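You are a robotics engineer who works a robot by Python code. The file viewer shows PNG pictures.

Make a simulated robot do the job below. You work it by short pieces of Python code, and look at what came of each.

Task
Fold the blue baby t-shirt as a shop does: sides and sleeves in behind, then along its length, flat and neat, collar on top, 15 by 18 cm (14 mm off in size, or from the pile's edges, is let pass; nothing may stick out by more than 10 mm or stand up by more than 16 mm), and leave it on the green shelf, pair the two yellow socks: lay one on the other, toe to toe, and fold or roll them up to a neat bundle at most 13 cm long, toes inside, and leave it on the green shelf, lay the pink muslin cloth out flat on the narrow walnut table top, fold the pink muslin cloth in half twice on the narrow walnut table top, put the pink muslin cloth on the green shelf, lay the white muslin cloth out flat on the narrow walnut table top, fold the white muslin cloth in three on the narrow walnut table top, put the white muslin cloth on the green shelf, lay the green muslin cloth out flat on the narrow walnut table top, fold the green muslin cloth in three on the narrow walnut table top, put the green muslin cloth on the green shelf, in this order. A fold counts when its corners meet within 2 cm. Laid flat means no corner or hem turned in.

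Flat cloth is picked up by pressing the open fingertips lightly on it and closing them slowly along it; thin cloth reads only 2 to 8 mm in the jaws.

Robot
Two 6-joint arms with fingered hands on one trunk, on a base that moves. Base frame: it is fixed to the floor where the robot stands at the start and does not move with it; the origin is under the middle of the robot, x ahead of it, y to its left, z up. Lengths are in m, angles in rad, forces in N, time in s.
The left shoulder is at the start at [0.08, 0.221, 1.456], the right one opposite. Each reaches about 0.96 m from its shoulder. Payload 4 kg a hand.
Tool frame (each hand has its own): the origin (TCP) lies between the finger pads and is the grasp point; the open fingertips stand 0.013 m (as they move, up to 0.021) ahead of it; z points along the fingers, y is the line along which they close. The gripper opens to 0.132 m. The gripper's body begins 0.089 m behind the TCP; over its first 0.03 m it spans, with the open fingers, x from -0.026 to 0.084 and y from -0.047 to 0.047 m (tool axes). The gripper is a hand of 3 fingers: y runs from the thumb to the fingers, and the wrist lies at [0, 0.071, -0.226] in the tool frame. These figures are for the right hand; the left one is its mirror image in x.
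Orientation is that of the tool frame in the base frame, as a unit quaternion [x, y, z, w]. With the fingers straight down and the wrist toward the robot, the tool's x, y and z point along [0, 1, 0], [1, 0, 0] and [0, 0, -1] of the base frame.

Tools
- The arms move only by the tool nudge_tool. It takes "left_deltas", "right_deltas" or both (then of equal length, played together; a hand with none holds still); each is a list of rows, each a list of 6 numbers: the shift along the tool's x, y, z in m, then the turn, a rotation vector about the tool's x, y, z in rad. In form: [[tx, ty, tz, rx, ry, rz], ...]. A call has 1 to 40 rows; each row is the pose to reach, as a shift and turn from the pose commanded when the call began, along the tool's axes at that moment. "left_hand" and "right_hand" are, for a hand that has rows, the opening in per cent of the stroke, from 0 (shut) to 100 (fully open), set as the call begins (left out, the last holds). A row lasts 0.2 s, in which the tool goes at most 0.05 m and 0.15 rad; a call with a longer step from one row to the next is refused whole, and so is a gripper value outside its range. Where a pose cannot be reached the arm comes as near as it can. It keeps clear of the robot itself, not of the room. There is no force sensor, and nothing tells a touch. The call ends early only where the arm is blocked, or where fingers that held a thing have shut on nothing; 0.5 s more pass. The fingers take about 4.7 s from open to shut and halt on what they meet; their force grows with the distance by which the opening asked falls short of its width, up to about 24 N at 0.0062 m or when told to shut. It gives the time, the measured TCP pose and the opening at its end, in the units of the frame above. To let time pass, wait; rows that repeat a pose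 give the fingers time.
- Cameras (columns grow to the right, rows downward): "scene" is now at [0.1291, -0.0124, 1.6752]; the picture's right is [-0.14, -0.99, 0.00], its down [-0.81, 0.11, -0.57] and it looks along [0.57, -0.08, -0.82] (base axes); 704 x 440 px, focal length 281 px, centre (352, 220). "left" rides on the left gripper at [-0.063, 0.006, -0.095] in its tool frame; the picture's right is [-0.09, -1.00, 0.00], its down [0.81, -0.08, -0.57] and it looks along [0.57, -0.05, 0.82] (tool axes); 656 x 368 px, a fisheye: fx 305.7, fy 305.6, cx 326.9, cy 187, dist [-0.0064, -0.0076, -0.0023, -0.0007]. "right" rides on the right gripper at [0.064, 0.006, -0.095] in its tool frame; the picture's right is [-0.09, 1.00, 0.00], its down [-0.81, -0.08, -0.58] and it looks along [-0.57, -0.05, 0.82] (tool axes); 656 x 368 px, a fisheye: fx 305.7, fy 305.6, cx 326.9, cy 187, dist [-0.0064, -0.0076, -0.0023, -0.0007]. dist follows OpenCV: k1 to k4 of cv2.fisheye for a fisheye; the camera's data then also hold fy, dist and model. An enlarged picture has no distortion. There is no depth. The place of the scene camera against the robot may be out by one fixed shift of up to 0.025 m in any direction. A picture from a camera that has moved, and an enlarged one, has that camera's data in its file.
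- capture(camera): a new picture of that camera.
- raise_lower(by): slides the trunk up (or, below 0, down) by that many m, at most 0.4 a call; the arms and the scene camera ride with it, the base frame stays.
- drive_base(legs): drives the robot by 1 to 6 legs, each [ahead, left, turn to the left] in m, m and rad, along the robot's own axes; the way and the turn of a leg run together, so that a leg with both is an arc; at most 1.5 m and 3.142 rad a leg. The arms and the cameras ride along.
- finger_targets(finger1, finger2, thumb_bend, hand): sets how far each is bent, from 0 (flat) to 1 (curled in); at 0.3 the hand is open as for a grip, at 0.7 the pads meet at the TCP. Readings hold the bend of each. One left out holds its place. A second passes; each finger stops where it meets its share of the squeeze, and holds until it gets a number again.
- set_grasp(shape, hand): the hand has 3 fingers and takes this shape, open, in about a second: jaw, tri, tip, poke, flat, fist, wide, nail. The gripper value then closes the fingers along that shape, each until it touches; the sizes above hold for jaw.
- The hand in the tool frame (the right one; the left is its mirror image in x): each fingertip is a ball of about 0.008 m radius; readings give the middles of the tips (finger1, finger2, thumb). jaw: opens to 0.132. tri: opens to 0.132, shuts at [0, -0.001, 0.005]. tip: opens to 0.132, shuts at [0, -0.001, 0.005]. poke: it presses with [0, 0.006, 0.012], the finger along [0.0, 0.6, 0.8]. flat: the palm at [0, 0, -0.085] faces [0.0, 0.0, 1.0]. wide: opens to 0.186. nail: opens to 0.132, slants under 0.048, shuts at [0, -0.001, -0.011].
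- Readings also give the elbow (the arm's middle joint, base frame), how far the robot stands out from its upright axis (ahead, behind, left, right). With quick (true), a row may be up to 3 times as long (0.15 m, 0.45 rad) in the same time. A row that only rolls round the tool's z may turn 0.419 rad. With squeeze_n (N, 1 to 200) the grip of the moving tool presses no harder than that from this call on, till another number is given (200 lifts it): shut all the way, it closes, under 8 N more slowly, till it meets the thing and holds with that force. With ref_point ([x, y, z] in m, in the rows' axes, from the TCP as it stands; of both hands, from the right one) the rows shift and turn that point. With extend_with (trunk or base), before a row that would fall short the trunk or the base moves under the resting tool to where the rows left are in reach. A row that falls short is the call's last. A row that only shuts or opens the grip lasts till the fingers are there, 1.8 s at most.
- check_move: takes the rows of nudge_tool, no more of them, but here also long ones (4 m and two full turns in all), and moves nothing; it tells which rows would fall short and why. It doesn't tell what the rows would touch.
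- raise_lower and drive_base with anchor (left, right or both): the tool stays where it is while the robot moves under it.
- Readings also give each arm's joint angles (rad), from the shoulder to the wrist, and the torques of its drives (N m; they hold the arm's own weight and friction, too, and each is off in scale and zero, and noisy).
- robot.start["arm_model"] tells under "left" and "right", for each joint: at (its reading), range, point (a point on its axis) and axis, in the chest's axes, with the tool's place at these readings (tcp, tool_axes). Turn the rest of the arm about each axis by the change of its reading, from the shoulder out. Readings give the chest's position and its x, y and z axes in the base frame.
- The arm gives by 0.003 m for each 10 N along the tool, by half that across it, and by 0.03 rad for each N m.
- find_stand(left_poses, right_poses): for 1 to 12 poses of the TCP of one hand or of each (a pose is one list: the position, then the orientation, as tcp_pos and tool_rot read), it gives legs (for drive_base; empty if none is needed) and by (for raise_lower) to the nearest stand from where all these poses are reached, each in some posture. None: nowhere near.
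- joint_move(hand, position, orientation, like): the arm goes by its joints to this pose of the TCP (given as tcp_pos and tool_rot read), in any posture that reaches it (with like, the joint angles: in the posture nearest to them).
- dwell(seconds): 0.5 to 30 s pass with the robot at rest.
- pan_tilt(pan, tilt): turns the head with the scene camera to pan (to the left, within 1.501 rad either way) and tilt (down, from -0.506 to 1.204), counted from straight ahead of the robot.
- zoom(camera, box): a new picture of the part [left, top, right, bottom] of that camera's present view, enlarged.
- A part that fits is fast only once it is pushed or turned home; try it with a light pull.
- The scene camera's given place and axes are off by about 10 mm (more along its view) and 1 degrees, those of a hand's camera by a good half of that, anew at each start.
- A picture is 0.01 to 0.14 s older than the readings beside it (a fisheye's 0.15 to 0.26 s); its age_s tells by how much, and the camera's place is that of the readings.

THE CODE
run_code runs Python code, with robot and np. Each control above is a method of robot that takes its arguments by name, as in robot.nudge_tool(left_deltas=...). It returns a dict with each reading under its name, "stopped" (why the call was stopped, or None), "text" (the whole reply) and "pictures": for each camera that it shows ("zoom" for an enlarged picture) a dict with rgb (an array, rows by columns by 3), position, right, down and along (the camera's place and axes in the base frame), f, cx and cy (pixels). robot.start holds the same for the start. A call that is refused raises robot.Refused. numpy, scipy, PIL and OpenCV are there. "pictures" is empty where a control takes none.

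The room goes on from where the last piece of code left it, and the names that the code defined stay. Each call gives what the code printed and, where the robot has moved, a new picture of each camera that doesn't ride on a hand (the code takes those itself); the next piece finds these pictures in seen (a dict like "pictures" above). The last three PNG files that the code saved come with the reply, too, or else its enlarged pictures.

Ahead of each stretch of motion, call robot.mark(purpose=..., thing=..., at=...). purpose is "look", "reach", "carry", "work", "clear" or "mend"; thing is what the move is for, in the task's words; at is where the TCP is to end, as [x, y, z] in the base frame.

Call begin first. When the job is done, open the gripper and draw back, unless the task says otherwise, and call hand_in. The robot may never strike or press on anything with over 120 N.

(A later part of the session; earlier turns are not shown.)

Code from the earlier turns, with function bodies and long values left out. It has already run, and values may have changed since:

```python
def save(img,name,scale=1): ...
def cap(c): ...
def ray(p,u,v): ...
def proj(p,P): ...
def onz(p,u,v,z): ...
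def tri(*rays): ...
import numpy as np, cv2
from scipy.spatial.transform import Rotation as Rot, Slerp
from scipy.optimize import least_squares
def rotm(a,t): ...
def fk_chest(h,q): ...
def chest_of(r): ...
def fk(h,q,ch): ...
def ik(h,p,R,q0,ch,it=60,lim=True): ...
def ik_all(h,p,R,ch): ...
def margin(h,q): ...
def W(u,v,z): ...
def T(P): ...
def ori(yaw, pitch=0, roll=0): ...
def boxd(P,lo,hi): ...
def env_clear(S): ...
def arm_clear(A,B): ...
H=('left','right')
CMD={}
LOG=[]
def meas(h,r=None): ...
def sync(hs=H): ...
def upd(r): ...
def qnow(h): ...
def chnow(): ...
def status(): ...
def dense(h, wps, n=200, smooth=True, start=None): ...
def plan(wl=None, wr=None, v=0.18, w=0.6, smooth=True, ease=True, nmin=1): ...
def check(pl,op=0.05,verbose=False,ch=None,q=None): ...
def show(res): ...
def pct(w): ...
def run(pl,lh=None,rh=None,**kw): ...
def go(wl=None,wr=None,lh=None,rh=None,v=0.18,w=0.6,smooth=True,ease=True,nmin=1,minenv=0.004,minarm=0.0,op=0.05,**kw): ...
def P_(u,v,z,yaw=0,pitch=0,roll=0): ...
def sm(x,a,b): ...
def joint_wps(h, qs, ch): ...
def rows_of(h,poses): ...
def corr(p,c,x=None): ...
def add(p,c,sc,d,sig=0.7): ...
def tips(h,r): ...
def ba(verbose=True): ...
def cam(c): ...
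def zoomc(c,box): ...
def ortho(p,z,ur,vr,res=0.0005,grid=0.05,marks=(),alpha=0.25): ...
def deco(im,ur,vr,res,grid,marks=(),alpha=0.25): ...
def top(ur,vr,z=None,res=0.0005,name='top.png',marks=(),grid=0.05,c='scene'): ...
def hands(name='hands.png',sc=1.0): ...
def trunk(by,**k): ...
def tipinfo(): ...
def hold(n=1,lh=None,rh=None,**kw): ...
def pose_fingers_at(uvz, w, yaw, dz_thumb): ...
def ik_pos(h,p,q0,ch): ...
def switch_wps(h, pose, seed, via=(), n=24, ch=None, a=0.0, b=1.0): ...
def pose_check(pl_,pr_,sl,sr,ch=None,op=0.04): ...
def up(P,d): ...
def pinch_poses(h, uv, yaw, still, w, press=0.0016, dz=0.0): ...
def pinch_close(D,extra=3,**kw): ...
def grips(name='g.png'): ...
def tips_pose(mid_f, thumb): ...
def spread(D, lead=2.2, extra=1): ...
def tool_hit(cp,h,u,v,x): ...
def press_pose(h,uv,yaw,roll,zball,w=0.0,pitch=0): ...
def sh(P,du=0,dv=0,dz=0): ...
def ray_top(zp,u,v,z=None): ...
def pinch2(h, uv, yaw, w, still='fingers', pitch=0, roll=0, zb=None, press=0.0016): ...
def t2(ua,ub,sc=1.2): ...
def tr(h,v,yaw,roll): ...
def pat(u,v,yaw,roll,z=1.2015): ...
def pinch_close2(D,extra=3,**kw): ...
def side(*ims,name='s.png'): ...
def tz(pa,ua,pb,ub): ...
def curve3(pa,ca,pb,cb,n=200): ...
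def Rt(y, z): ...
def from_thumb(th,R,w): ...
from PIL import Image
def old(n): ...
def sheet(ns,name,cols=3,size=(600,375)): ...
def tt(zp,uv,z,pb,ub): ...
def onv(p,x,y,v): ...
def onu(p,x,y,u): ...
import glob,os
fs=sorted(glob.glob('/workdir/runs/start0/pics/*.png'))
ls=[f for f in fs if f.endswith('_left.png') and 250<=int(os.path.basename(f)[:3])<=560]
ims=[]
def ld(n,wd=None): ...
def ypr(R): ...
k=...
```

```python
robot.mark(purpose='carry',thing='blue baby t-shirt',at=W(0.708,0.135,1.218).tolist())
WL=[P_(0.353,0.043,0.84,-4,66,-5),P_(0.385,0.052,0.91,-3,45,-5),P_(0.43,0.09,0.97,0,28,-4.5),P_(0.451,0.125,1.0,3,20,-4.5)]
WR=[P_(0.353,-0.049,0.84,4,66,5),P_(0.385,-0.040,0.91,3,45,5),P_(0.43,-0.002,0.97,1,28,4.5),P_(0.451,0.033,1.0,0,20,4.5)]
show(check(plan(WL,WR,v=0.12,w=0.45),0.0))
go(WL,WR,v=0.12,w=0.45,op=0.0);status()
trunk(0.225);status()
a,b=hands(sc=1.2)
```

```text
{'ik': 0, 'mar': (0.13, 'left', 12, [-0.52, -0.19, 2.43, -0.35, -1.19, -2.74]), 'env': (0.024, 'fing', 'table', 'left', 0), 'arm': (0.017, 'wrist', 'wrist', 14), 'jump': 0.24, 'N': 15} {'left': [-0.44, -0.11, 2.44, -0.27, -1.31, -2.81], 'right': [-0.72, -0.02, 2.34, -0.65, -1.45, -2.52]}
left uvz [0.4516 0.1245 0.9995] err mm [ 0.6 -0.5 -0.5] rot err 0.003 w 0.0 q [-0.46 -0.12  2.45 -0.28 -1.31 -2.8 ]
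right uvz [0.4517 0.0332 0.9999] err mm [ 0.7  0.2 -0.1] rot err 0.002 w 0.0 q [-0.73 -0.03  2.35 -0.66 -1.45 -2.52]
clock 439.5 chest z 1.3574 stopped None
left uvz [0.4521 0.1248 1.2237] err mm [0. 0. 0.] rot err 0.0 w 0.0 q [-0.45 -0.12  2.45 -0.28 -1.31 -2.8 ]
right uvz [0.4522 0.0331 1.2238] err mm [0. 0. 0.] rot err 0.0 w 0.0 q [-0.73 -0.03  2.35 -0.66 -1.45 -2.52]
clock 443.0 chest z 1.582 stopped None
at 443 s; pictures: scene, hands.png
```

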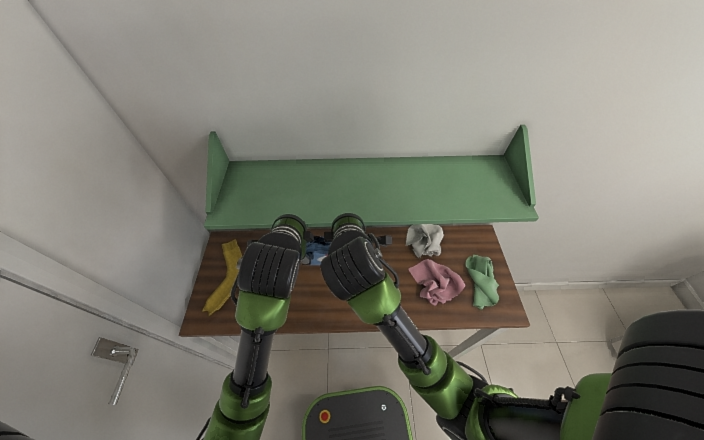

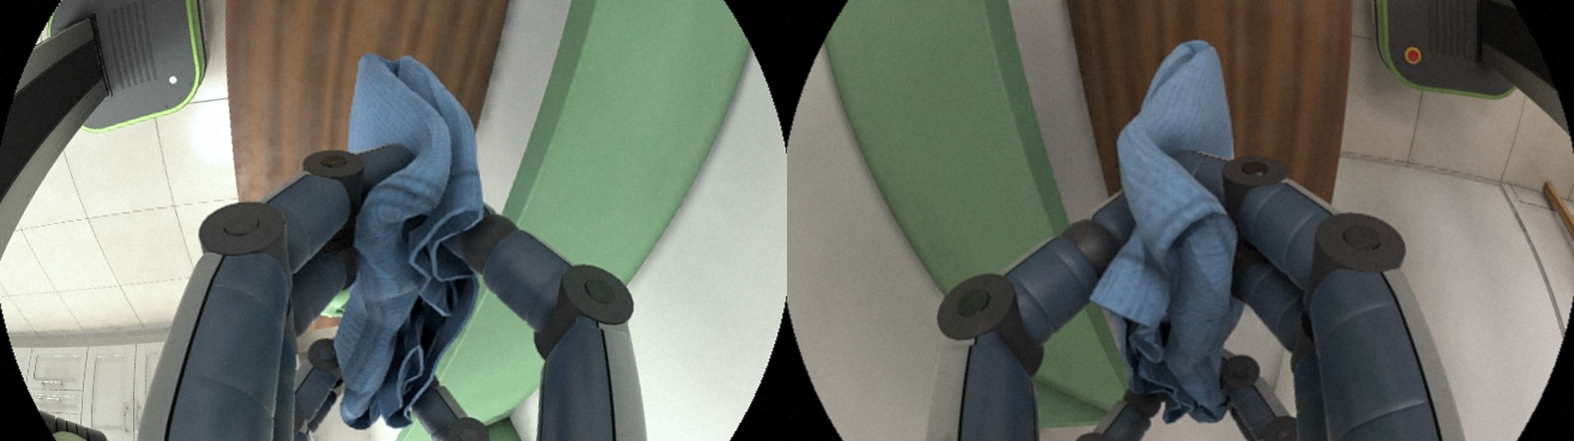

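```python
WL=[P_(0.50,0.16,1.258,6,14,-4.5),P_(0.56,0.177,1.265,7,5,-4.5),P_(0.64,0.177,1.245,7,-6,-4.5),P_(0.708,0.177,1.218,7,-12,-4.5)]
WR=[P_(0.50,0.068,1.258,1,14,4.5),P_(0.56,0.085,1.265,2,5,4.5),P_(0.64,0.085,1.245,2,-6,4.5),P_(0.708,0.085,1.218,2,-12,4.5)]
show(check(plan(WL,WR,v=0.07,w=0.4),0.0))
go(WL,WR,v=0.07,w=0.4,op=0.0);status()
a,b=hands(sc=1.2)
```

```text
{'ik': 0, 'mar': (0.06, 'left', 11, [-0.2, 0.43, 1.98, -0.08, -1.68, -2.94]), 'env': (0.016, 'palm', 'wall', 'left', 22), 'arm': (0.014, 'wrist', 'wrist', 5), 'jump': 0.1, 'N': 23} {'left': [-0.18, 0.83, 1.13, -0.05, -1.48, -2.93], 'right': [-0.33, 0.87, 1.05, -0.13, -1.44, -2.71]}
left uvz [0.7068 0.1777 1.2186] err mm [-1.2  0.7  0.6] rot err 0.001 w 0.0 q [-0.18  0.81  1.18 -0.05 -1.51 -2.94]
right uvz [0.7072 0.085  1.2185] err mm [-0.8 -0.   0.5] rot err 0.004 w 0.0 q [-0.34  0.85  1.1  -0.13 -1.47 -2.71]
clock 451.8 chest z 1.582 stopped None
at 452 s; pictures: scene, hands.png
```

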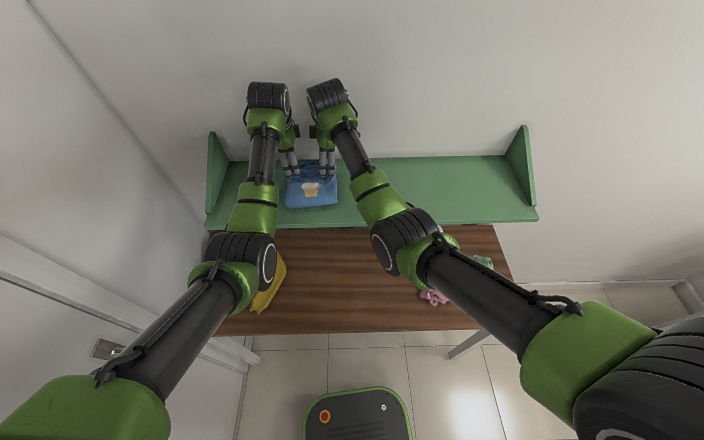

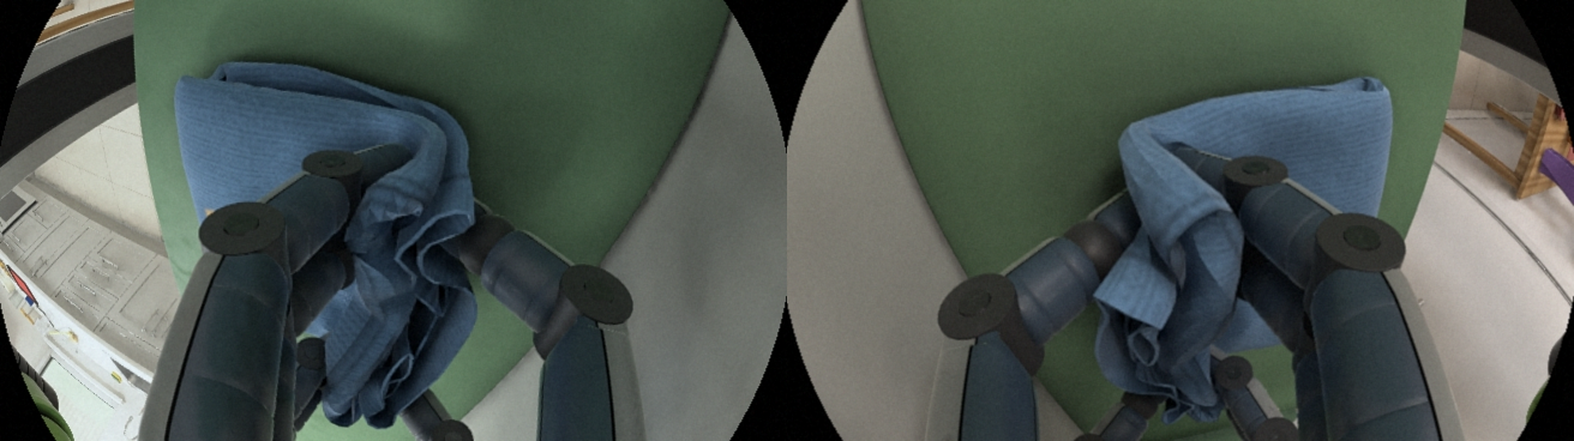

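```python
zp=top((0.53,0.80),(0.0,0.26),1.195,0.0004,grid=0.02)
```

```text
at 452 s; pictures: top.png
```

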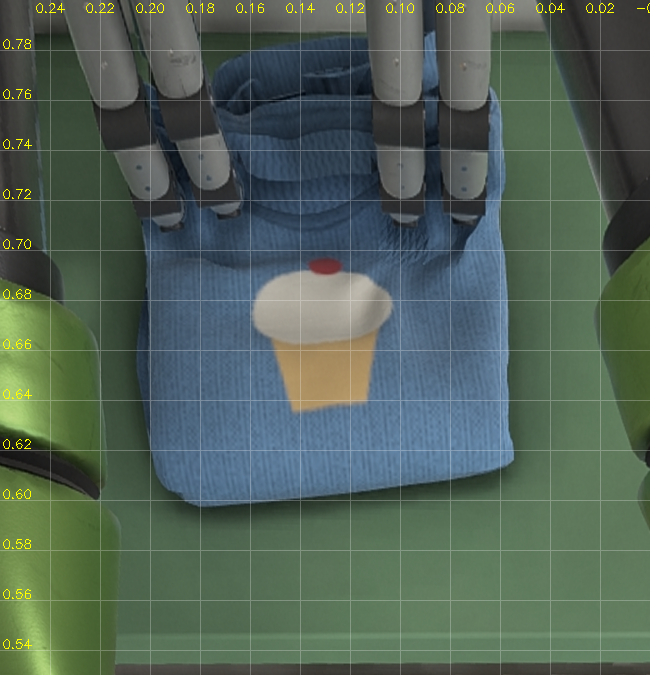

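```python
robot.mark(purpose='clear',thing='blue baby t-shirt',at=W(0.70,0.13,1.29).tolist())
pl={'left':[],'right':[]}
for i in range(11):
    s=min(1,(i+1.5)/10.5)
    pl['left'].append(P_(0.708+0.024*s,0.177,1.218+0.008*s,7,-12+27*s,-4.5));pl['right'].append(P_(0.708+0.024*s,0.085,1.218+0.008*s,2,-12+27*s,4.5))
for i in range(7):
    s=(i+1)/7;s=s*s*(3-2*s)
    pl['left'].append(P_(0.732-0.012*s*s,0.177+0.012*s*s,1.226+0.065*s,7+2*s,15,-4.5));pl['right'].append(P_(0.732-0.012*s*s,0.085-0.012*s*s,1.226+0.065*s,2,15,4.5))
res=check(pl,0.058);show(res)
assert res['env'][0]>0.002 and res['ik']<0.002
run(pl,0.058,0.058);status()
a,b=hands(sc=1.2)
zp=top((0.55,0.82),(0.0,0.26),1.195,0.0004,grid=0.02)
```

```text
{'ik': 0, 'mar': (0.07, 'left', 0, [-0.18, 0.79, 1.22, -0.05, -1.46, -2.93]), 'env': (0.012, 'thumb', 'wall', 'right', 4), 'arm': (0.014, 'wrist', 'wrist', 0), 'jump': 0.05, 'N': 18} {'left': [-0.17, 0.63, 1.64, -0.09, -1.32, -2.91], 'right': [-0.38, 0.66, 1.57, -0.33, -1.32, -2.74]}
left uvz [0.7189 0.1896 1.2923] err mm [-1.1  0.6  1.3] rot err 0.004 w 0.0582 q [-0.17  0.62  1.66 -0.09 -1.33 -2.91]
right uvz [0.7189 0.0732 1.2915] err mm [-1.1  0.2  0.5] rot err 0.005 w 0.0582 q [-0.39  0.66  1.58 -0.34 -1.33 -2.74]
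clock 456.1 chest z 1.582 stopped None
at 456 s; pictures: scene, hands.png, top.png
```

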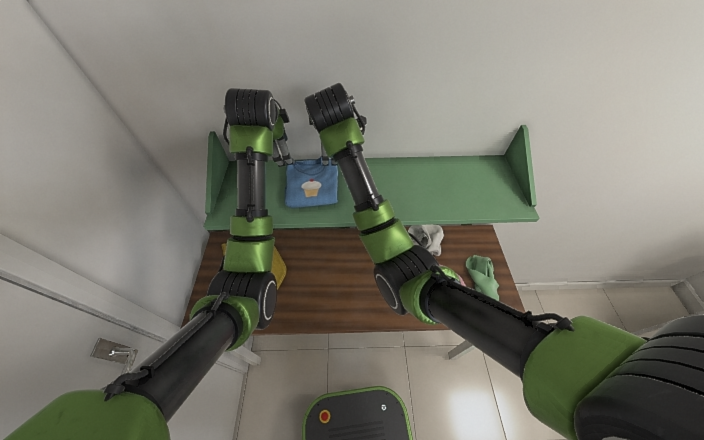

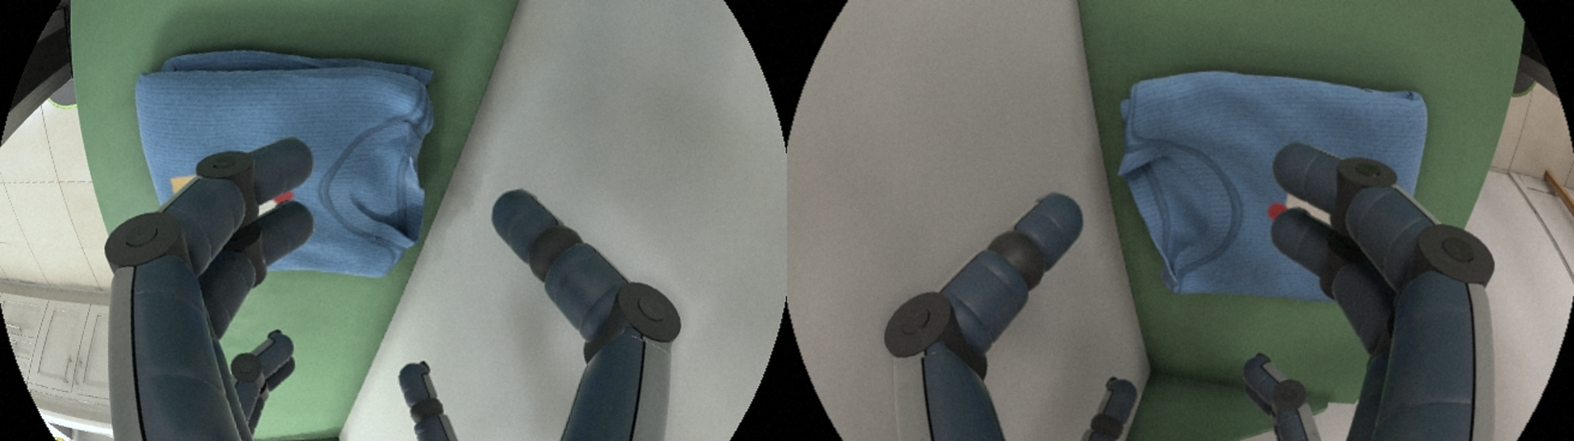

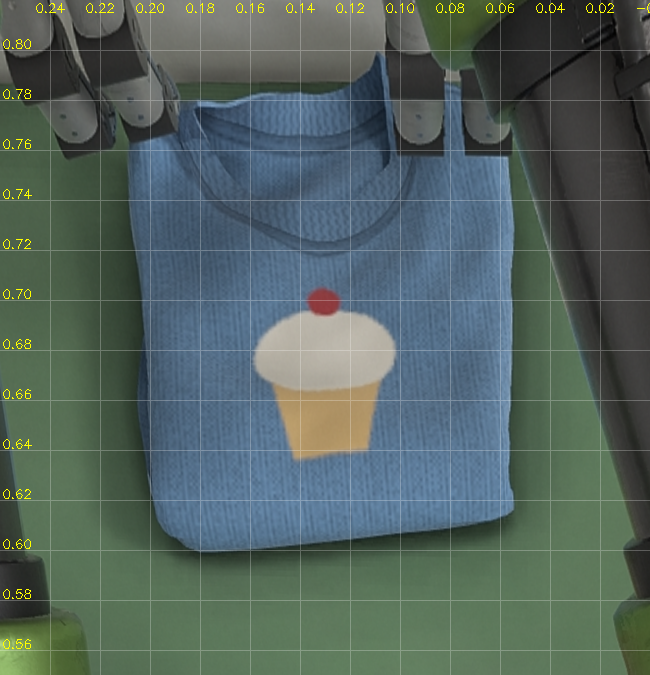

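```python
za=zoomc('left',[100,20,380,260]);zb_=zoomc('right',[260,30,550,270])
side(za['rgb'],zb_['rgb'])
```

```text
at 456 s; pictures: s.png
```

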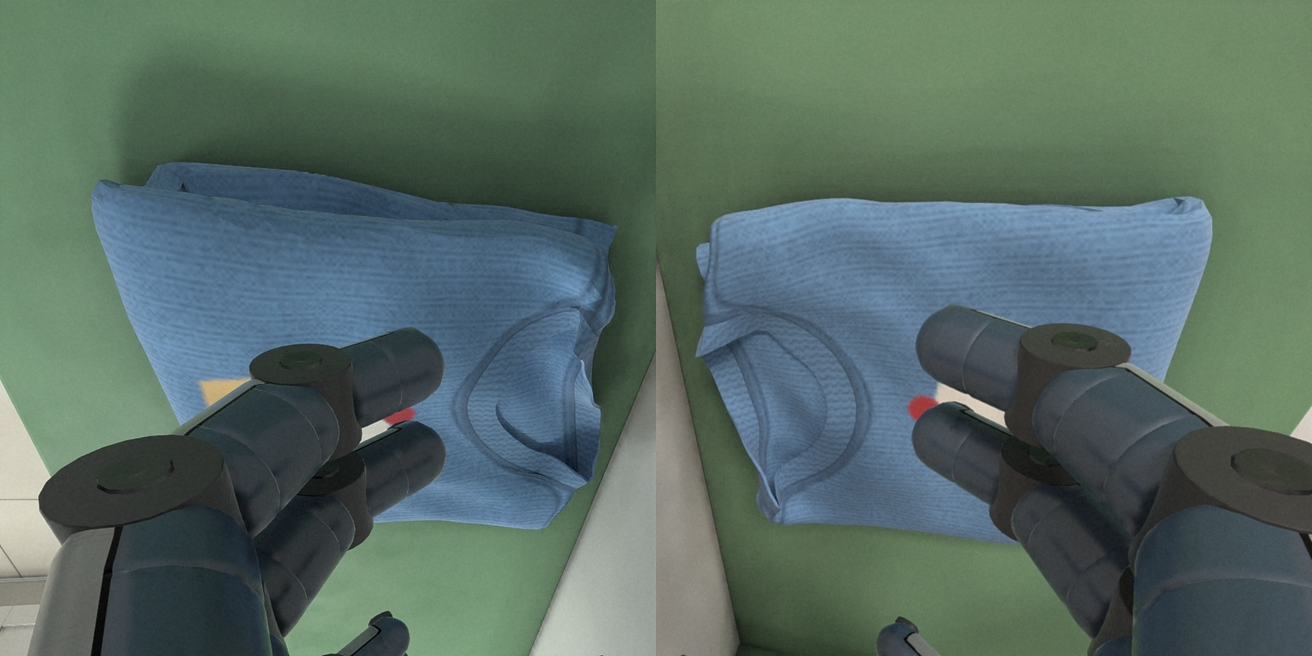

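```python
def t3(pa,ua,pb,ub):
    P,e=tz(pa,ua,pb,ub);return np.round(T(P),4),round(e[0]*1000,1)
print('collar R tip',t3(za,(590,478),zb_,(41,355)))
print('collar L tip',t3(za,(578,307),zb_,(122,505)))
print('band mid',t3(za,(575,358),zb_,(96,462)),t3(za,(600,408),zb_,(72,405)))
print('neck bottom',t3(za,(458,400),zb_,(212,410)))
print('sh R',t3(za,(548,527),zb_,(60,217)))
print('R tip scene',t3(zp,proj(zp,W(0.799,0.108,1.195)),zb_,(41,355)))
print('L tip scene',t3(zp,proj(zp,W(0.778,0.181,1.195)),za,(578,307)))
print('fold L',t3(zp,proj(zp,W(0.600,0.180,1.195)),za,(94,195)))
print('fold R',t3(zp,proj(zp,W(0.618,0.055,1.195)),zb_,(553,208)))
print('cherry',t3(zp,proj(zp,W(0.699,0.131,1.195)),zb_,(267,407)))
zs=zoomc('scene',[275,145,350,215]);save(zs['rgb'],'zs.png',1.5)
```

```text
collar R tip (array([0.772 , 0.1067, 1.2193]), 0.4)
collar L tip (array([0.7445, 0.1865, 1.2171]), 1.6)
band mid (array([0.7536, 0.1637, 1.2132]), 4.1) (array([0.7689, 0.1386, 1.208 ]), 0.9)
neck bottom (array([0.7086, 0.1353, 1.2046]), 0.4)
sh R (array([0.764 , 0.0598, 1.2074]), 1.7)
R tip scene (array([0.7707, 0.1047, 1.2215]), 0.6)
L tip scene (array([0.7503, 0.1794, 1.2134]), 7.0)
fold L (array([0.6013, 0.1847, 1.1902]), 4.1)
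fold R (array([0.6173, 0.056 , 1.1963]), 1.1)
cherry (array([0.6871, 0.1287, 1.2077]), 0.1)
at 456 s; pictures: zs.png
```

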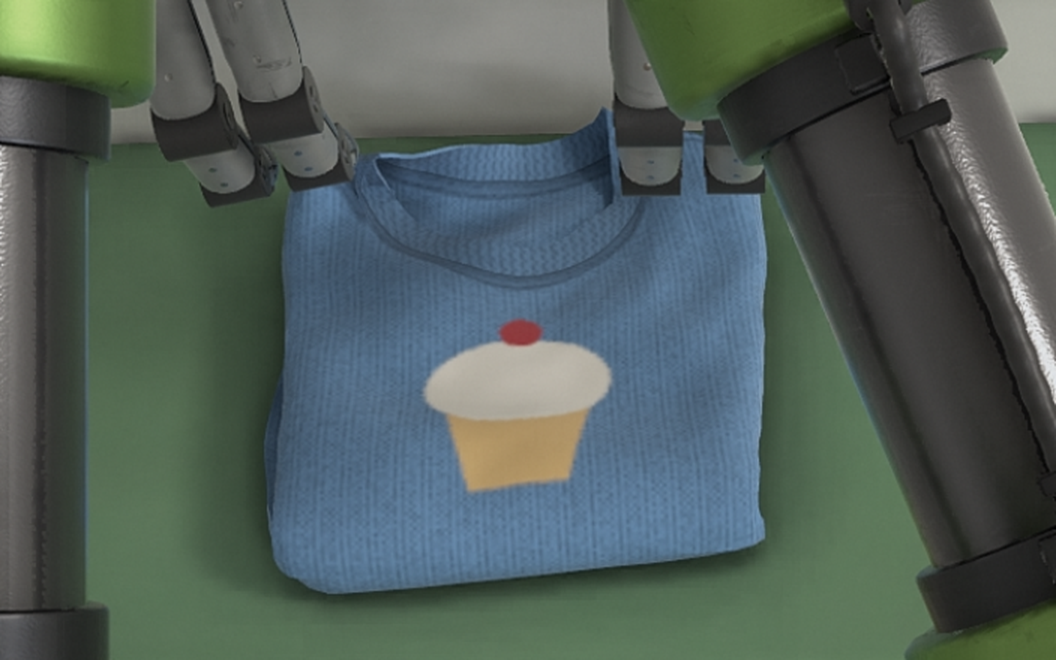

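```python
def tips2(f,t,roll):
    # as tips_pose, with a lean about the line between the tips
    (p,R),w_=tips_pose(f,t);fW=W(*f)
    d=(W(*t)-fW);d/=np.linalg.norm(d)
    Rr=rotm(d,np.radians(roll));return (fW+Rr@(p-fW),Rr@R),w_
def line(f,L,yaw,zt): return (f[0]+L*np.cos(np.radians(yaw)),f[1]+L*np.sin(np.radians(yaw)),zt)
fL=(0.700,0.178,1.199);tL=line(fL,0.030,8,1.209);fR=(0.712,0.098,1.199);tR=line(fR,0.030,2,1.209)
PL,wl_=tips2(fL,tL,-6);PR,wr_=tips2(fR,tR,6)
print(ypr(PL[1]),ypr(PR[1]),wl_,T(PL[0]),T(PR[0]))
fL1=(0.672,0.178,1.199);tL1=(0.750,0.188,1.200);fR1=(0.684,0.098,1.199);tR1=(0.760,0.102,1.200)
PL1,w1=tips2(fL1,tL1,-6);PR1,w2=tips2(fR1,tR1,6)
pose_check(PL,PR,qnow('left'),qnow('right'),op=0.015);pose_check(PL1,PR1,qnow('left'),qnow('right'),op=0.062);print(w1,w2)
```

```text
[ 7.5 17.3 -3.7] [ 2.1 16.4  6.6] 0.01462277660168379 [0.7131 0.1803 1.2081] [0.7253 0.098  1.2081]
[-0.19  0.48  1.6  -0.12 -1.1  -2.9 ] 0.0 [-0.41  0.58  1.43 -0.37 -1.09 -2.63] 0.0 (0.015, 'fing', 'shelf') (0.015, 'fing', 'shelf') (0.01, 'wrist', 'wrist')
[-0.16  0.66  1.38 -0.04 -1.33 -2.93] 0.0 [-0.37  0.75  1.2  -0.2  -1.28 -2.69] 0.0 (0.021, 'fing', 'shelf') (0.009, 'thumb', 'wall') (0.019, 'wrist', 'wrist')
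0.061644770964127044 0.05911175993235203
at 456 s; pictures: none, as the robot has not moved
```

```python
robot.mark(purpose='mend',thing='collar of the blue baby t-shirt',at=W(0.72,0.14,1.208).tolist())
fL=(0.700,0.177,1.199);tL=line(fL,0.029,10,1.209)
PL,wl_=tips2(fL,tL,-7);PR,wr_=tips2(fR,tR,6)
go([up(PL,0.03),PL],[up(PR,0.03),PR],wl_,wr_,v=0.045,op=0.015);status();tipinfo()
a,b=hands(sc=1.2);grips()
```

```text
left uvz [0.7111 0.1805 1.2094] err mm [-1.4  0.7  1.3] rot err 0.004 w 0.0139 q [-0.2   0.47  1.63 -0.14 -1.1  -2.86]
right uvz [0.7234 0.0979 1.2094] err mm [-1.8 -0.1  1.3] rot err 0.003 w 0.0147 q [-0.41  0.58  1.45 -0.36 -1.1  -2.64]
clock 459.0 chest z 1.5821 stopped None
left tips uvz [[0.6963, 0.1897, 1.1983], [0.6996, 0.1661, 1.201], [0.7269, 0.1833, 1.2095]] bend [0.66, 0.66, 0.66] tq [1.35, 16.69, -0.25, 7.87, -0.13, 0.72, -0.13]
right tips uvz [[0.7111, 0.0859, 1.1991], [0.7096, 0.1096, 1.2011], [0.7405, 0.0986, 1.2096]] bend [0.66, 0.66, 0.65] tq [-0.62, 21.04, -0.12, 8.55, -0.38, 0.59, -0.22]
at 459 s; pictures: scene, hands.png, g.png
```

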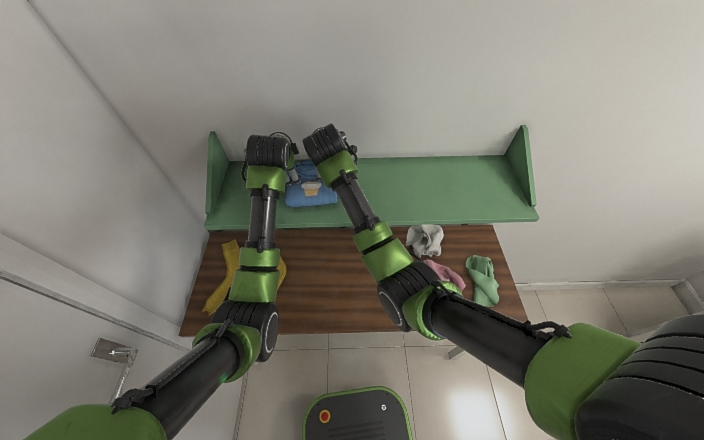

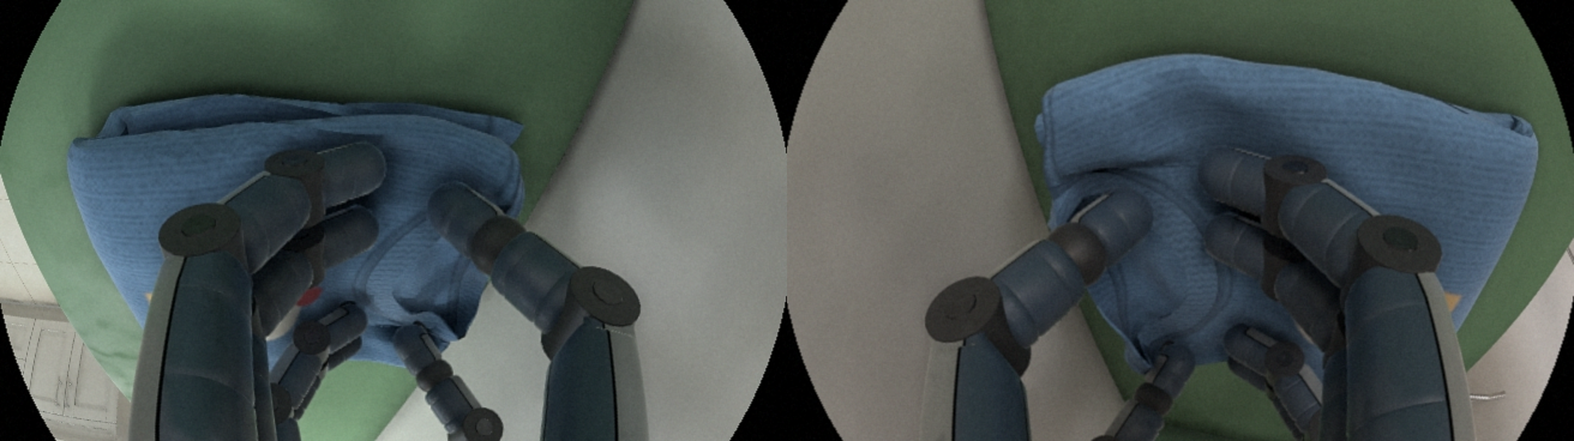

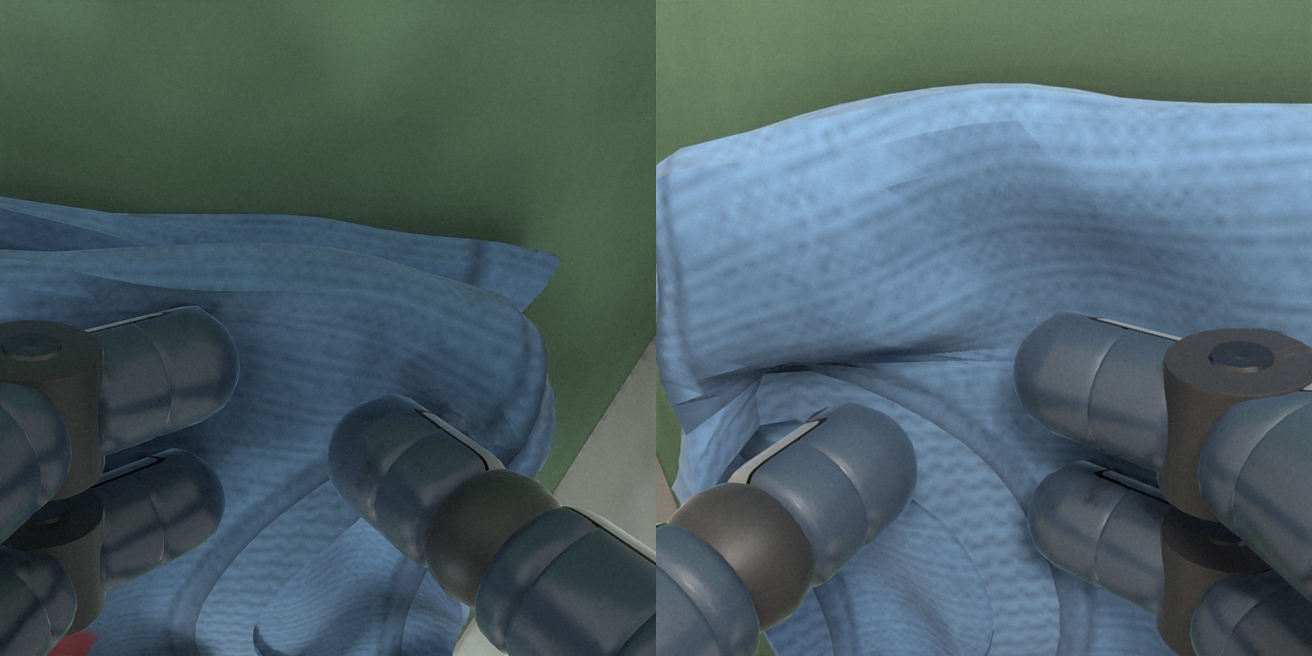

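```python
fL=(0.700,0.177,1.1958);fR=(0.712,0.098,1.1958);tL=line(fL,0.029,10,1.207);tR=line(fR,0.029,2,1.207)
run({'left':[tips2(fL,tL,-6)[0]]*2,'right':[tips2(fR,tR,5)[0]]*2});status()
def spread2(D,roll,lead=2.2,extra=1,tz_=None):
    pl={};op={};n=0;dw={}
    for h,(f0,t0,f1,t1) in D.items():
        op[h]=tips_pose(f1,t1)[1];dw[h]=abs(op[h]-tips_pose(f0,t0)[1]);n=max(n,int(np.ceil(dw[h]/0.0056))+extra)
    for h,(f0,t0,f1,t1) in D.items():
        f0,t0,f1,t1=map(np.array,(f0,t0,f1,t1));pl[h]=[]
        for i in range(n):
            s=min(1,0.0056*(i+lead)/dw[h]);pl[h].append(tips2(f0+(f1-f0)*s,t0+(t1-t0)*s,roll[h])[0])
    res=check(pl,max(op.values()))
    if res['ik']>0.002 or res['env'][0]<0.003 or res['arm'][0]<0:show(res);raise RuntimeError('check')
    return run(pl,op.get('left'),op.get('right'))
```

```text
left uvz [0.7107 0.1802 1.2079] err mm [-1.6  0.6  2.4] rot err 0.005 w 0.013 q [-0.21  0.44  1.65 -0.18 -1.06 -2.85]
right uvz [0.7225 0.0981 1.2078] err mm [-2.1  0.1  2.3] rot err 0.006 w 0.0154 q [-0.43  0.55  1.47 -0.41 -1.07 -2.62]
clock 460.0 chest z 1.5821 stopped None
at 460 s; pictures: scene
```

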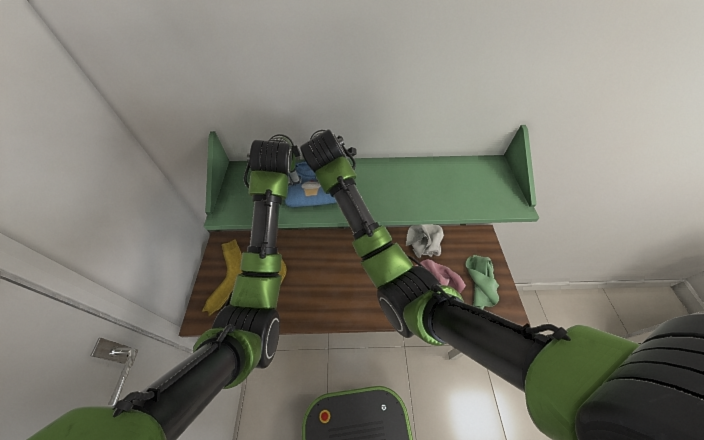

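```python
fL1=(0.673,0.177,1.1962);tL1=(0.751,0.189,1.198);fR1=(0.685,0.098,1.1962);tR1=(0.761,0.102,1.198)
spread2({'left':(fL,tL,fL1,tL1),'right':(fR,tR,fR1,tR1)},{'left':-5.5,'right':5});status();tipinfo()
a,b=hands(sc=1.2)
zp=top((0.53,0.80),(0.0,0.26),1.195,0.0004,grid=0.02)
```

```text
Traceback (most recent call last):
  File "code222", line 2, in <module>
    spread2({'left':(fL,tL,fL1,tL1),'right':(fR,tR,fR1,tR1)},{'left':-5.5,'right':5});status();tipinfo()
    ~~~~~~~^^^^^^^^^^^^^^^^^^^^^^^^^^^^^^^^^^^^^^^^^^^^^^^^^^^^^^^^^^^^^^^^^^^^^^^^^^
  File "code221", line 13, in spread2
    return run(pl,op.get('left'),op.get('right'))
Refused: row 1 steps farther than a row can; nothing moved
at 460 s; pictures: scene
```

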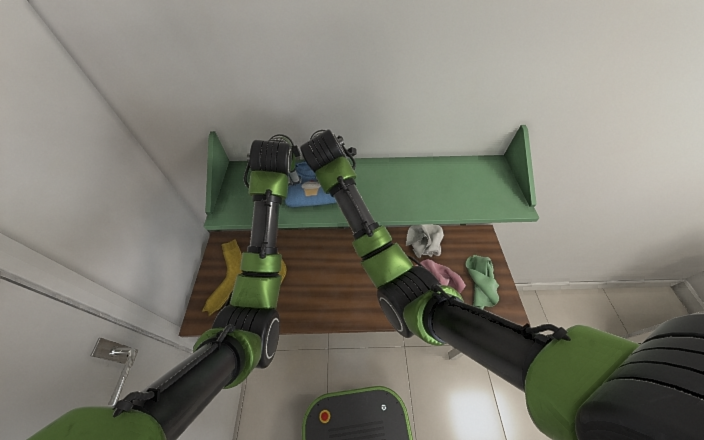

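```python
def spread2(D,roll,lead=2.0,extra=1,s0=0.35):
    pl={};op={};n=0;dw={}
    for h,(f0,t0,f1,t1) in D.items():
        op[h]=tips_pose(f1,t1)[1];dw[h]=abs(op[h]-tips_pose(f0,t0)[1]);n=max(n,int(np.ceil(dw[h]/0.0056))+extra)
    for h,(f0,t0,f1,t1) in D.items():
        f0,t0,f1,t1=map(np.array,(f0,t0,f1,t1));pl[h]=[]
        for i in range(n):
            s=min(1,0.0056*(i+lead)/dw[h]);t=t0+(t1-t0)*s;t[2]=t0[2]+(t1[2]-t0[2])*np.clip((s-s0)/(1-s0),0,1)
            pl[h].append(tips2(f0+(f1-f0)*s,t,roll[h])[0])
    res=check(pl,max(op.values()))
    if res['ik']>0.002 or res['env'][0]<0.003 or res['arm'][0]<0:show(res);raise RuntimeError('check')
    return run(pl,op.get('left'),op.get('right'))
spread2({'left':(fL,tL,fL1,tL1),'right':(fR,tR,fR1,tR1)},{'left':-5.5,'right':5});status();tipinfo()
a,b=hands(sc=1.2)
zp=top((0.53,0.80),(0.0,0.26),1.195,0.0004,grid=0.02)
```

```text
left uvz [0.709  0.1835 1.2037] err mm [-2.4  0.1  2.1] rot err 0.003 w 0.0602 q [-0.17  0.64  1.41 -0.07 -1.34 -2.9 ]
right uvz [0.7209 0.0993 1.2038] err mm [-1.6 -0.3  2.2] rot err 0.008 w 0.0574 q [-0.37  0.75  1.22 -0.22 -1.29 -2.69]
clock 462.7 chest z 1.5821 stopped None
left tips uvz [[0.6704, 0.1889, 1.1967], [0.6732, 0.1652, 1.1996], [0.7489, 0.1892, 1.1995]] bend [0.52, 0.52, 0.51] tq [1.05, 18.68, -0.46, 7.42, -0.26, 0.55, -0.17]
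right tips uvz [[0.685, 0.0856, 1.1975], [0.6849, 0.1096, 1.2001], [0.7585, 0.1017, 1.2005]] bend [0.52, 0.53, 0.52] tq [-0.86, 21.89, -0.44, 7.59, -0.4, 0.59, -0.17]
at 463 s; pictures: scene, hands.png, top.png
```

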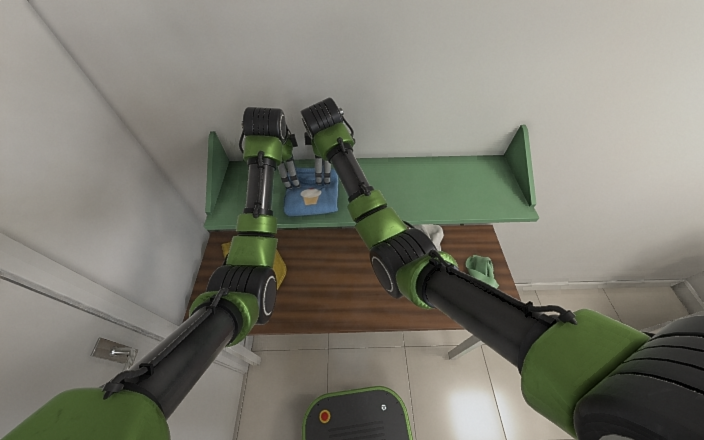

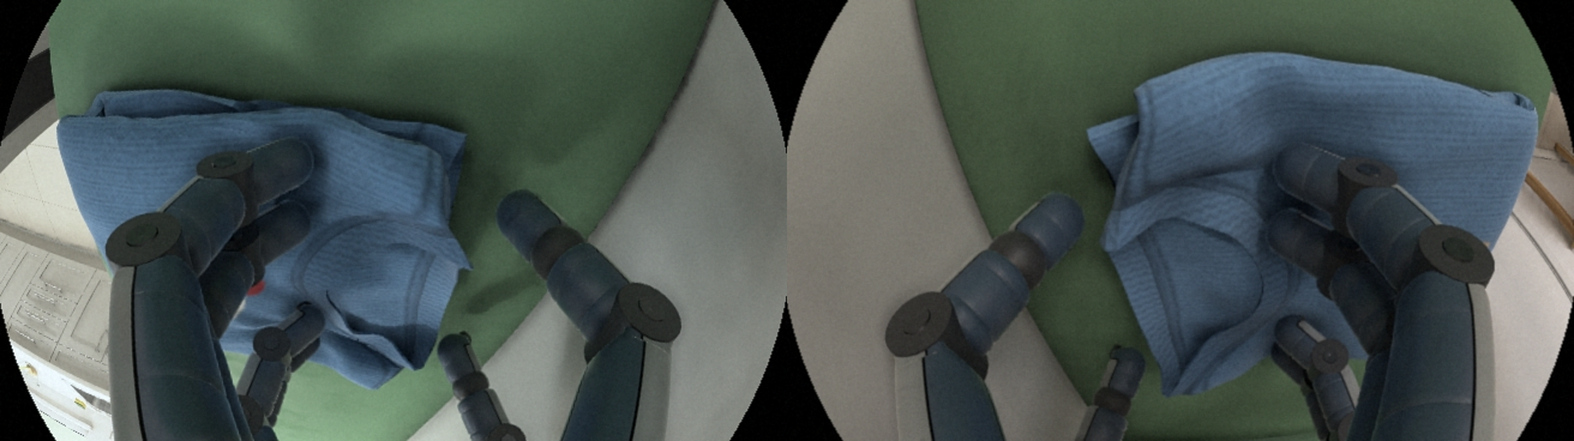

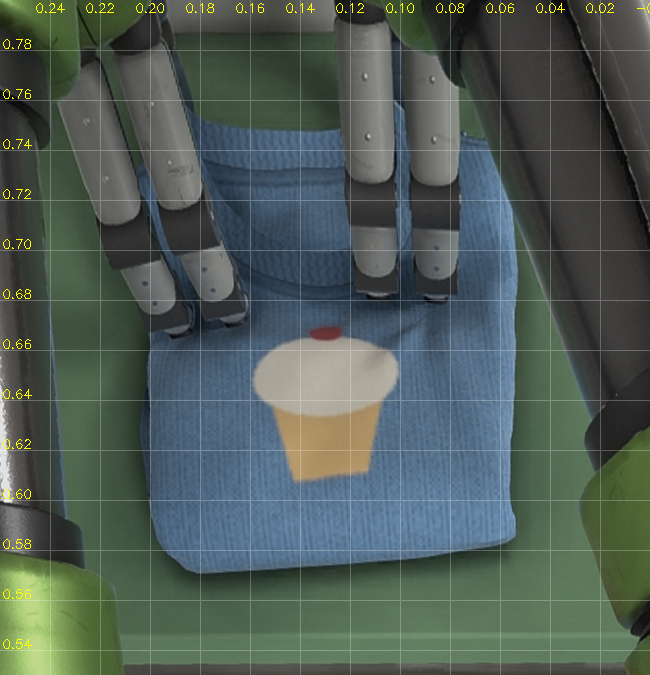

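```python
robot.mark(purpose='clear',thing='blue baby t-shirt',at=W(0.69,0.13,1.27).tolist())
go([up(CMD['left'],0.025),P_(0.69,0.215,1.27,14,4,-6)],[up(CMD['right'],0.025),P_(0.69,0.045,1.27,0,4,6)],v=0.09,op=0.06);status()
a,b=hands(sc=1.2)
zp=top((0.53,0.80),(0.0,0.26),1.198,0.0004,grid=0.02)
```

```text
left uvz [0.6889 0.2155 1.2705] err mm [-1.1  0.5  0.5] rot err 0.006 w 0.0614 q [-0.12  0.65  1.61 -0.09 -1.52 -2.87]
right uvz [0.6891 0.045  1.2699] err mm [-0.9  0.  -0.1] rot err 0.002 w 0.0586 q [-0.33  0.65  1.6  -0.22 -1.5  -2.74]
clock 464.9 chest z 1.5819 stopped None
at 465 s; pictures: scene, hands.png, top.png
```

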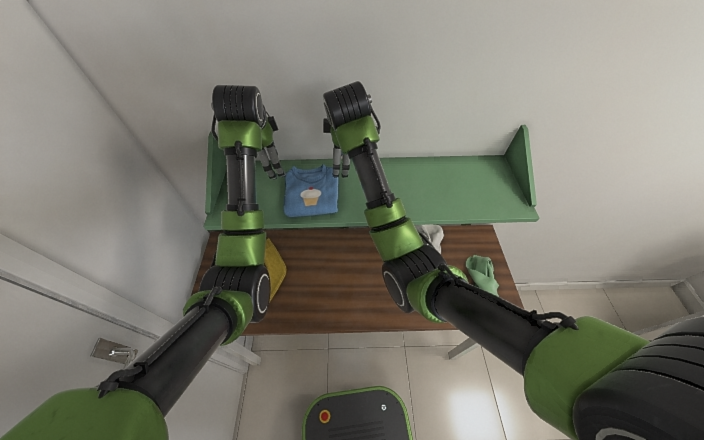

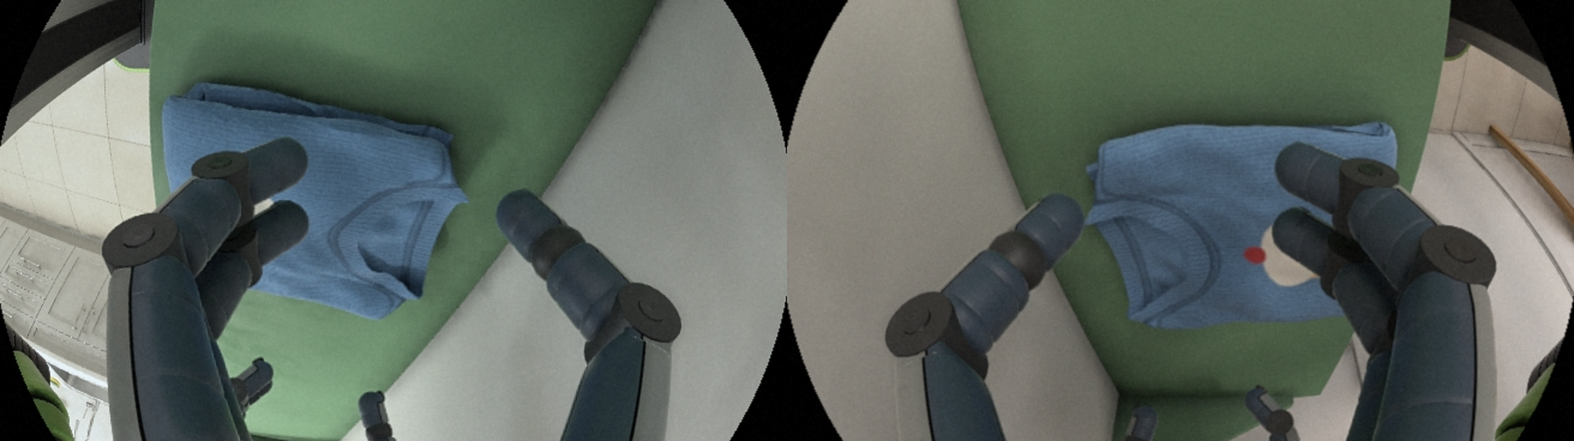

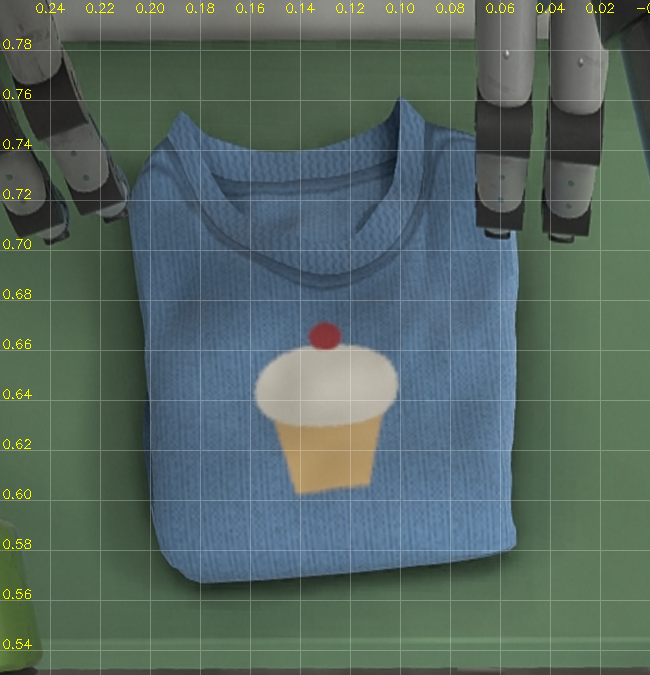

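```python
za=zoomc('left',[120,40,410,290]);zb_=zoomc('right',[235,70,525,300])
side(za['rgb'],zb_['rgb'])
def S_(u_,v_,z_=1.198): return proj(zp,W(u_,v_,z_))
```

```text
at 465 s; pictures: s.png
```

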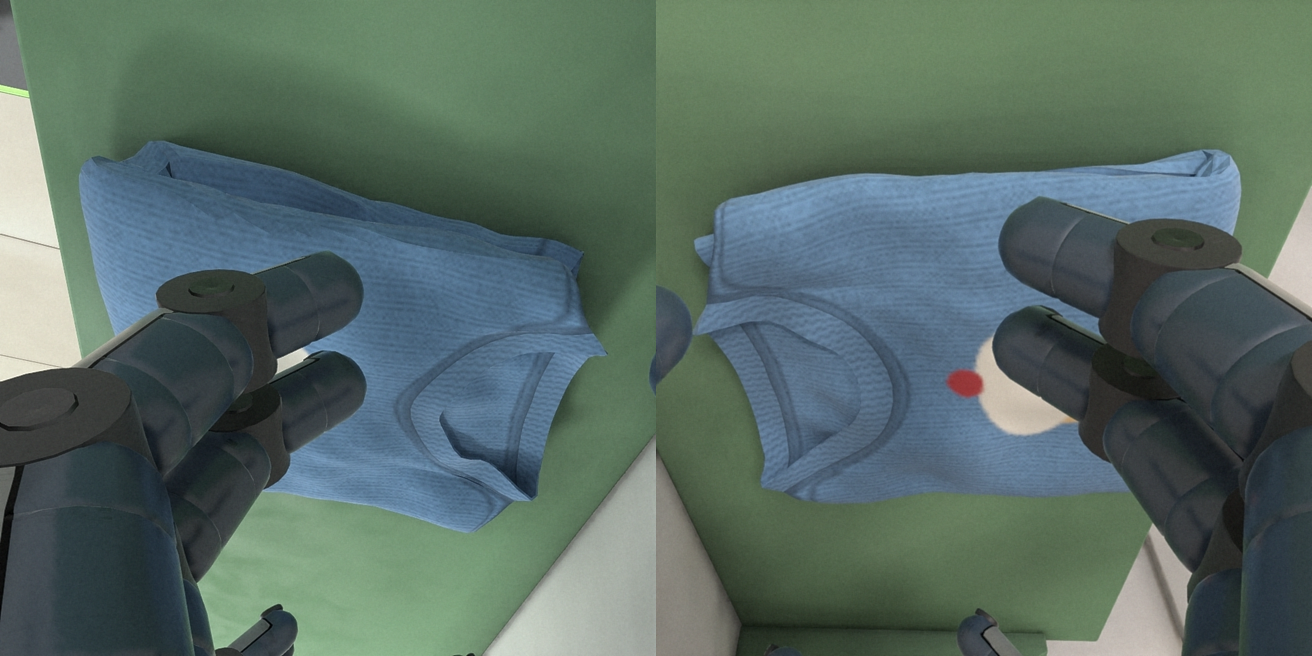

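```python
print('collar R tip',t3(za,(532,499),zb_,(38,333)),t3(zp,S_(0.761,0.100),zb_,(38,333)))
print('collar L tip',t3(za,(607,355),zb_,(106,486)),t3(zp,S_(0.755,0.187),za,(607,355)))
print('neck bottom',t3(za,(397,408),zb_,(253,378)))
print('sh R',t3(za,(472,531),zb_,(62,205)))
print('sh L',t3(za,(570,268),zb_,(158,500)))
print('cherry',t3(zp,S_(0.6655,0.130),zb_,(308,383)))
for nm,c_,px,z_ in (('hem L',za,(584,252),1.187),('hem R',zb_,(38,238),1.187),('low L',za,(158,141),1.188),('low L mid',za,(350,193),1.188),('fold R low',zb_,(565,150),1.19)):
    print(nm,T(W(*onz(c_,px[0],px[1],z_))) )
print('fold L top',t3(zp,S_(0.578,0.192),za,(88,160)))
# plane sweep for the top surface: left and right enlarged views against the scene zoom
def sweep(pa,pb,ur,vr,zs,res=0.0005,win=21):
    best=None
    for z_ in zs:
        A=cv2.cvtColor(ortho(pa,z_,ur,vr,res,0),cv2.COLOR_RGB2GRAY).astype(np.float32);B=cv2.cvtColor(ortho(pb,z_,ur,vr,res,0),cv2.COLOR_RGB2GRAY).astype(np.float32)
        A=cv2.GaussianBlur(A,(0,0),1)-cv2.GaussianBlur(A,(0,0),6);B=cv2.GaussianBlur(B,(0,0),1)-cv2.GaussianBlur(B,(0,0),6)
        f=lambda X:cv2.GaussianBlur(X,(0,0),win/2)
        c=f(A*B)/np.sqrt(f(A*A)*f(B*B)+1e-3)
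        if best is None:best=c.copy();bz=np.full_like(c,z_)
        m=c>best;best[m]=c[m];bz[m]=z_
    return bz,best
bz,bc=sweep(zb_,zp,(0.56,0.77),(0.04,0.22),np.arange(1.184,1.225,0.001))
np.set_printoptions(linewidth=200)
print(np.where(bc>0.35,np.round((bz-1.184)*1000),-1)[10::30,10::24].astype(int))
```

```text
collar R tip (array([0.7479, 0.0982, 1.2081]), 0.1) (array([0.7482, 0.0981, 1.2093]), 0.9)
collar L tip (array([0.7406, 0.1851, 1.2094]), 0.2) (array([0.742 , 0.1842, 1.2093]), 1.1)
neck bottom (array([0.6768, 0.1292, 1.2011]), 0.8)
sh R (array([0.732 , 0.0555, 1.2005]), 0.8)
sh L (array([0.7194, 0.2079, 1.2007]), 2.1)
cherry (array([0.657 , 0.1278, 1.2065]), 0.9)
hem L [0.7428 0.128  1.187 ]
hem R [ 0.7507 -0.0087  1.187 ]
low L [0.6069 0.1361 1.188 ]
low L mid [0.6627 0.1323 1.188 ]
fold R low [ 0.5894 -0.0128  1.19  ]
fold L top (array([0.5754, 0.1935, 1.1993]), 2.4)
[[26 26 26 27 27 27 26 26 26 -1 -1 -1 -1 -1 -1]
 [-1 -1 -1 -1 19 15 13 15 17 -1 -1 40 -1 -1 -1]
 [ 4 -1 26 -1 19 14 13 13 13 15 17 -1 -1 -1 -1]
 [-1 -1  8  7 19 14 13 13  5  7 10 14 -1 -1 -1]
 [-1 -1 23  7 33 11 -1 -1 -1 -1 12 13 -1  9  8]
 [-1 -1 -1 22 24 25 25 23 21 23 -1 -1  7  5  5]
 [-1 17 -1 -1 -1 25 24 23 23 24 -1 -1 -1  7  7]
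 [-1 -1 -1 -1 -1 -1 27 25 24 23 -1 -1 -1  8  8]
 [-1 -1 -1 -1 -1 -1 29 25 -1 -1 -1 -1 -1  8  8]
 [-1 19 -1 -1 23 24 -1 -1 -1 -1 -1 -1 -1  7  7]
 [-1 22 -1 -1 -1 -1 -1 -1 -1 -1 -1 -1 -1  4  4]
 [-1 20 -1 -1 -1 -1 -1 -1 -1 -1 -1 -1 -1  3  3]
 [-1 -1 -1 -1 -1 -1 -1 -1 41 41 -1 -1 11 11  2]
 [-1 -1 -1 26 -1 -1 17 -1 -1 -1 -1 30 27 26 -1]]
at 465 s; pictures: none, as the robot has not moved
```

```python
print([os.path.basename(f) for f in fs[:30]])
p0=corr(robot.start['pictures']['scene'],'scene')
save(ortho(p0,0.806,(0.34,0.80),(-0.28,0.28),0.0006,0.02),'o.png')
```

```text
['000_left.png', '000_right.png', '000_scene.png', '001_scene.png', '002_zoom.png', '003_zoom.png', '004_zoom.png', '005_left.png', '006_right.png', '007_scene.png', '008_zoom.png', '009_zoom.png', '010_zoom.png', '012_scene.png', '014_scene.png', '016_left.png', '017_right.png', '018_scene.png', '019_scene.png', '022_left.png', '023_right.png', '024_scene.png', '027_scene.png', '030_left.png', '031_right.png', '032_scene.png', '033_zoom.png', '034_zoom.png', '036_left.png', '037_right.png']
at 465 s; pictures: o.png
```

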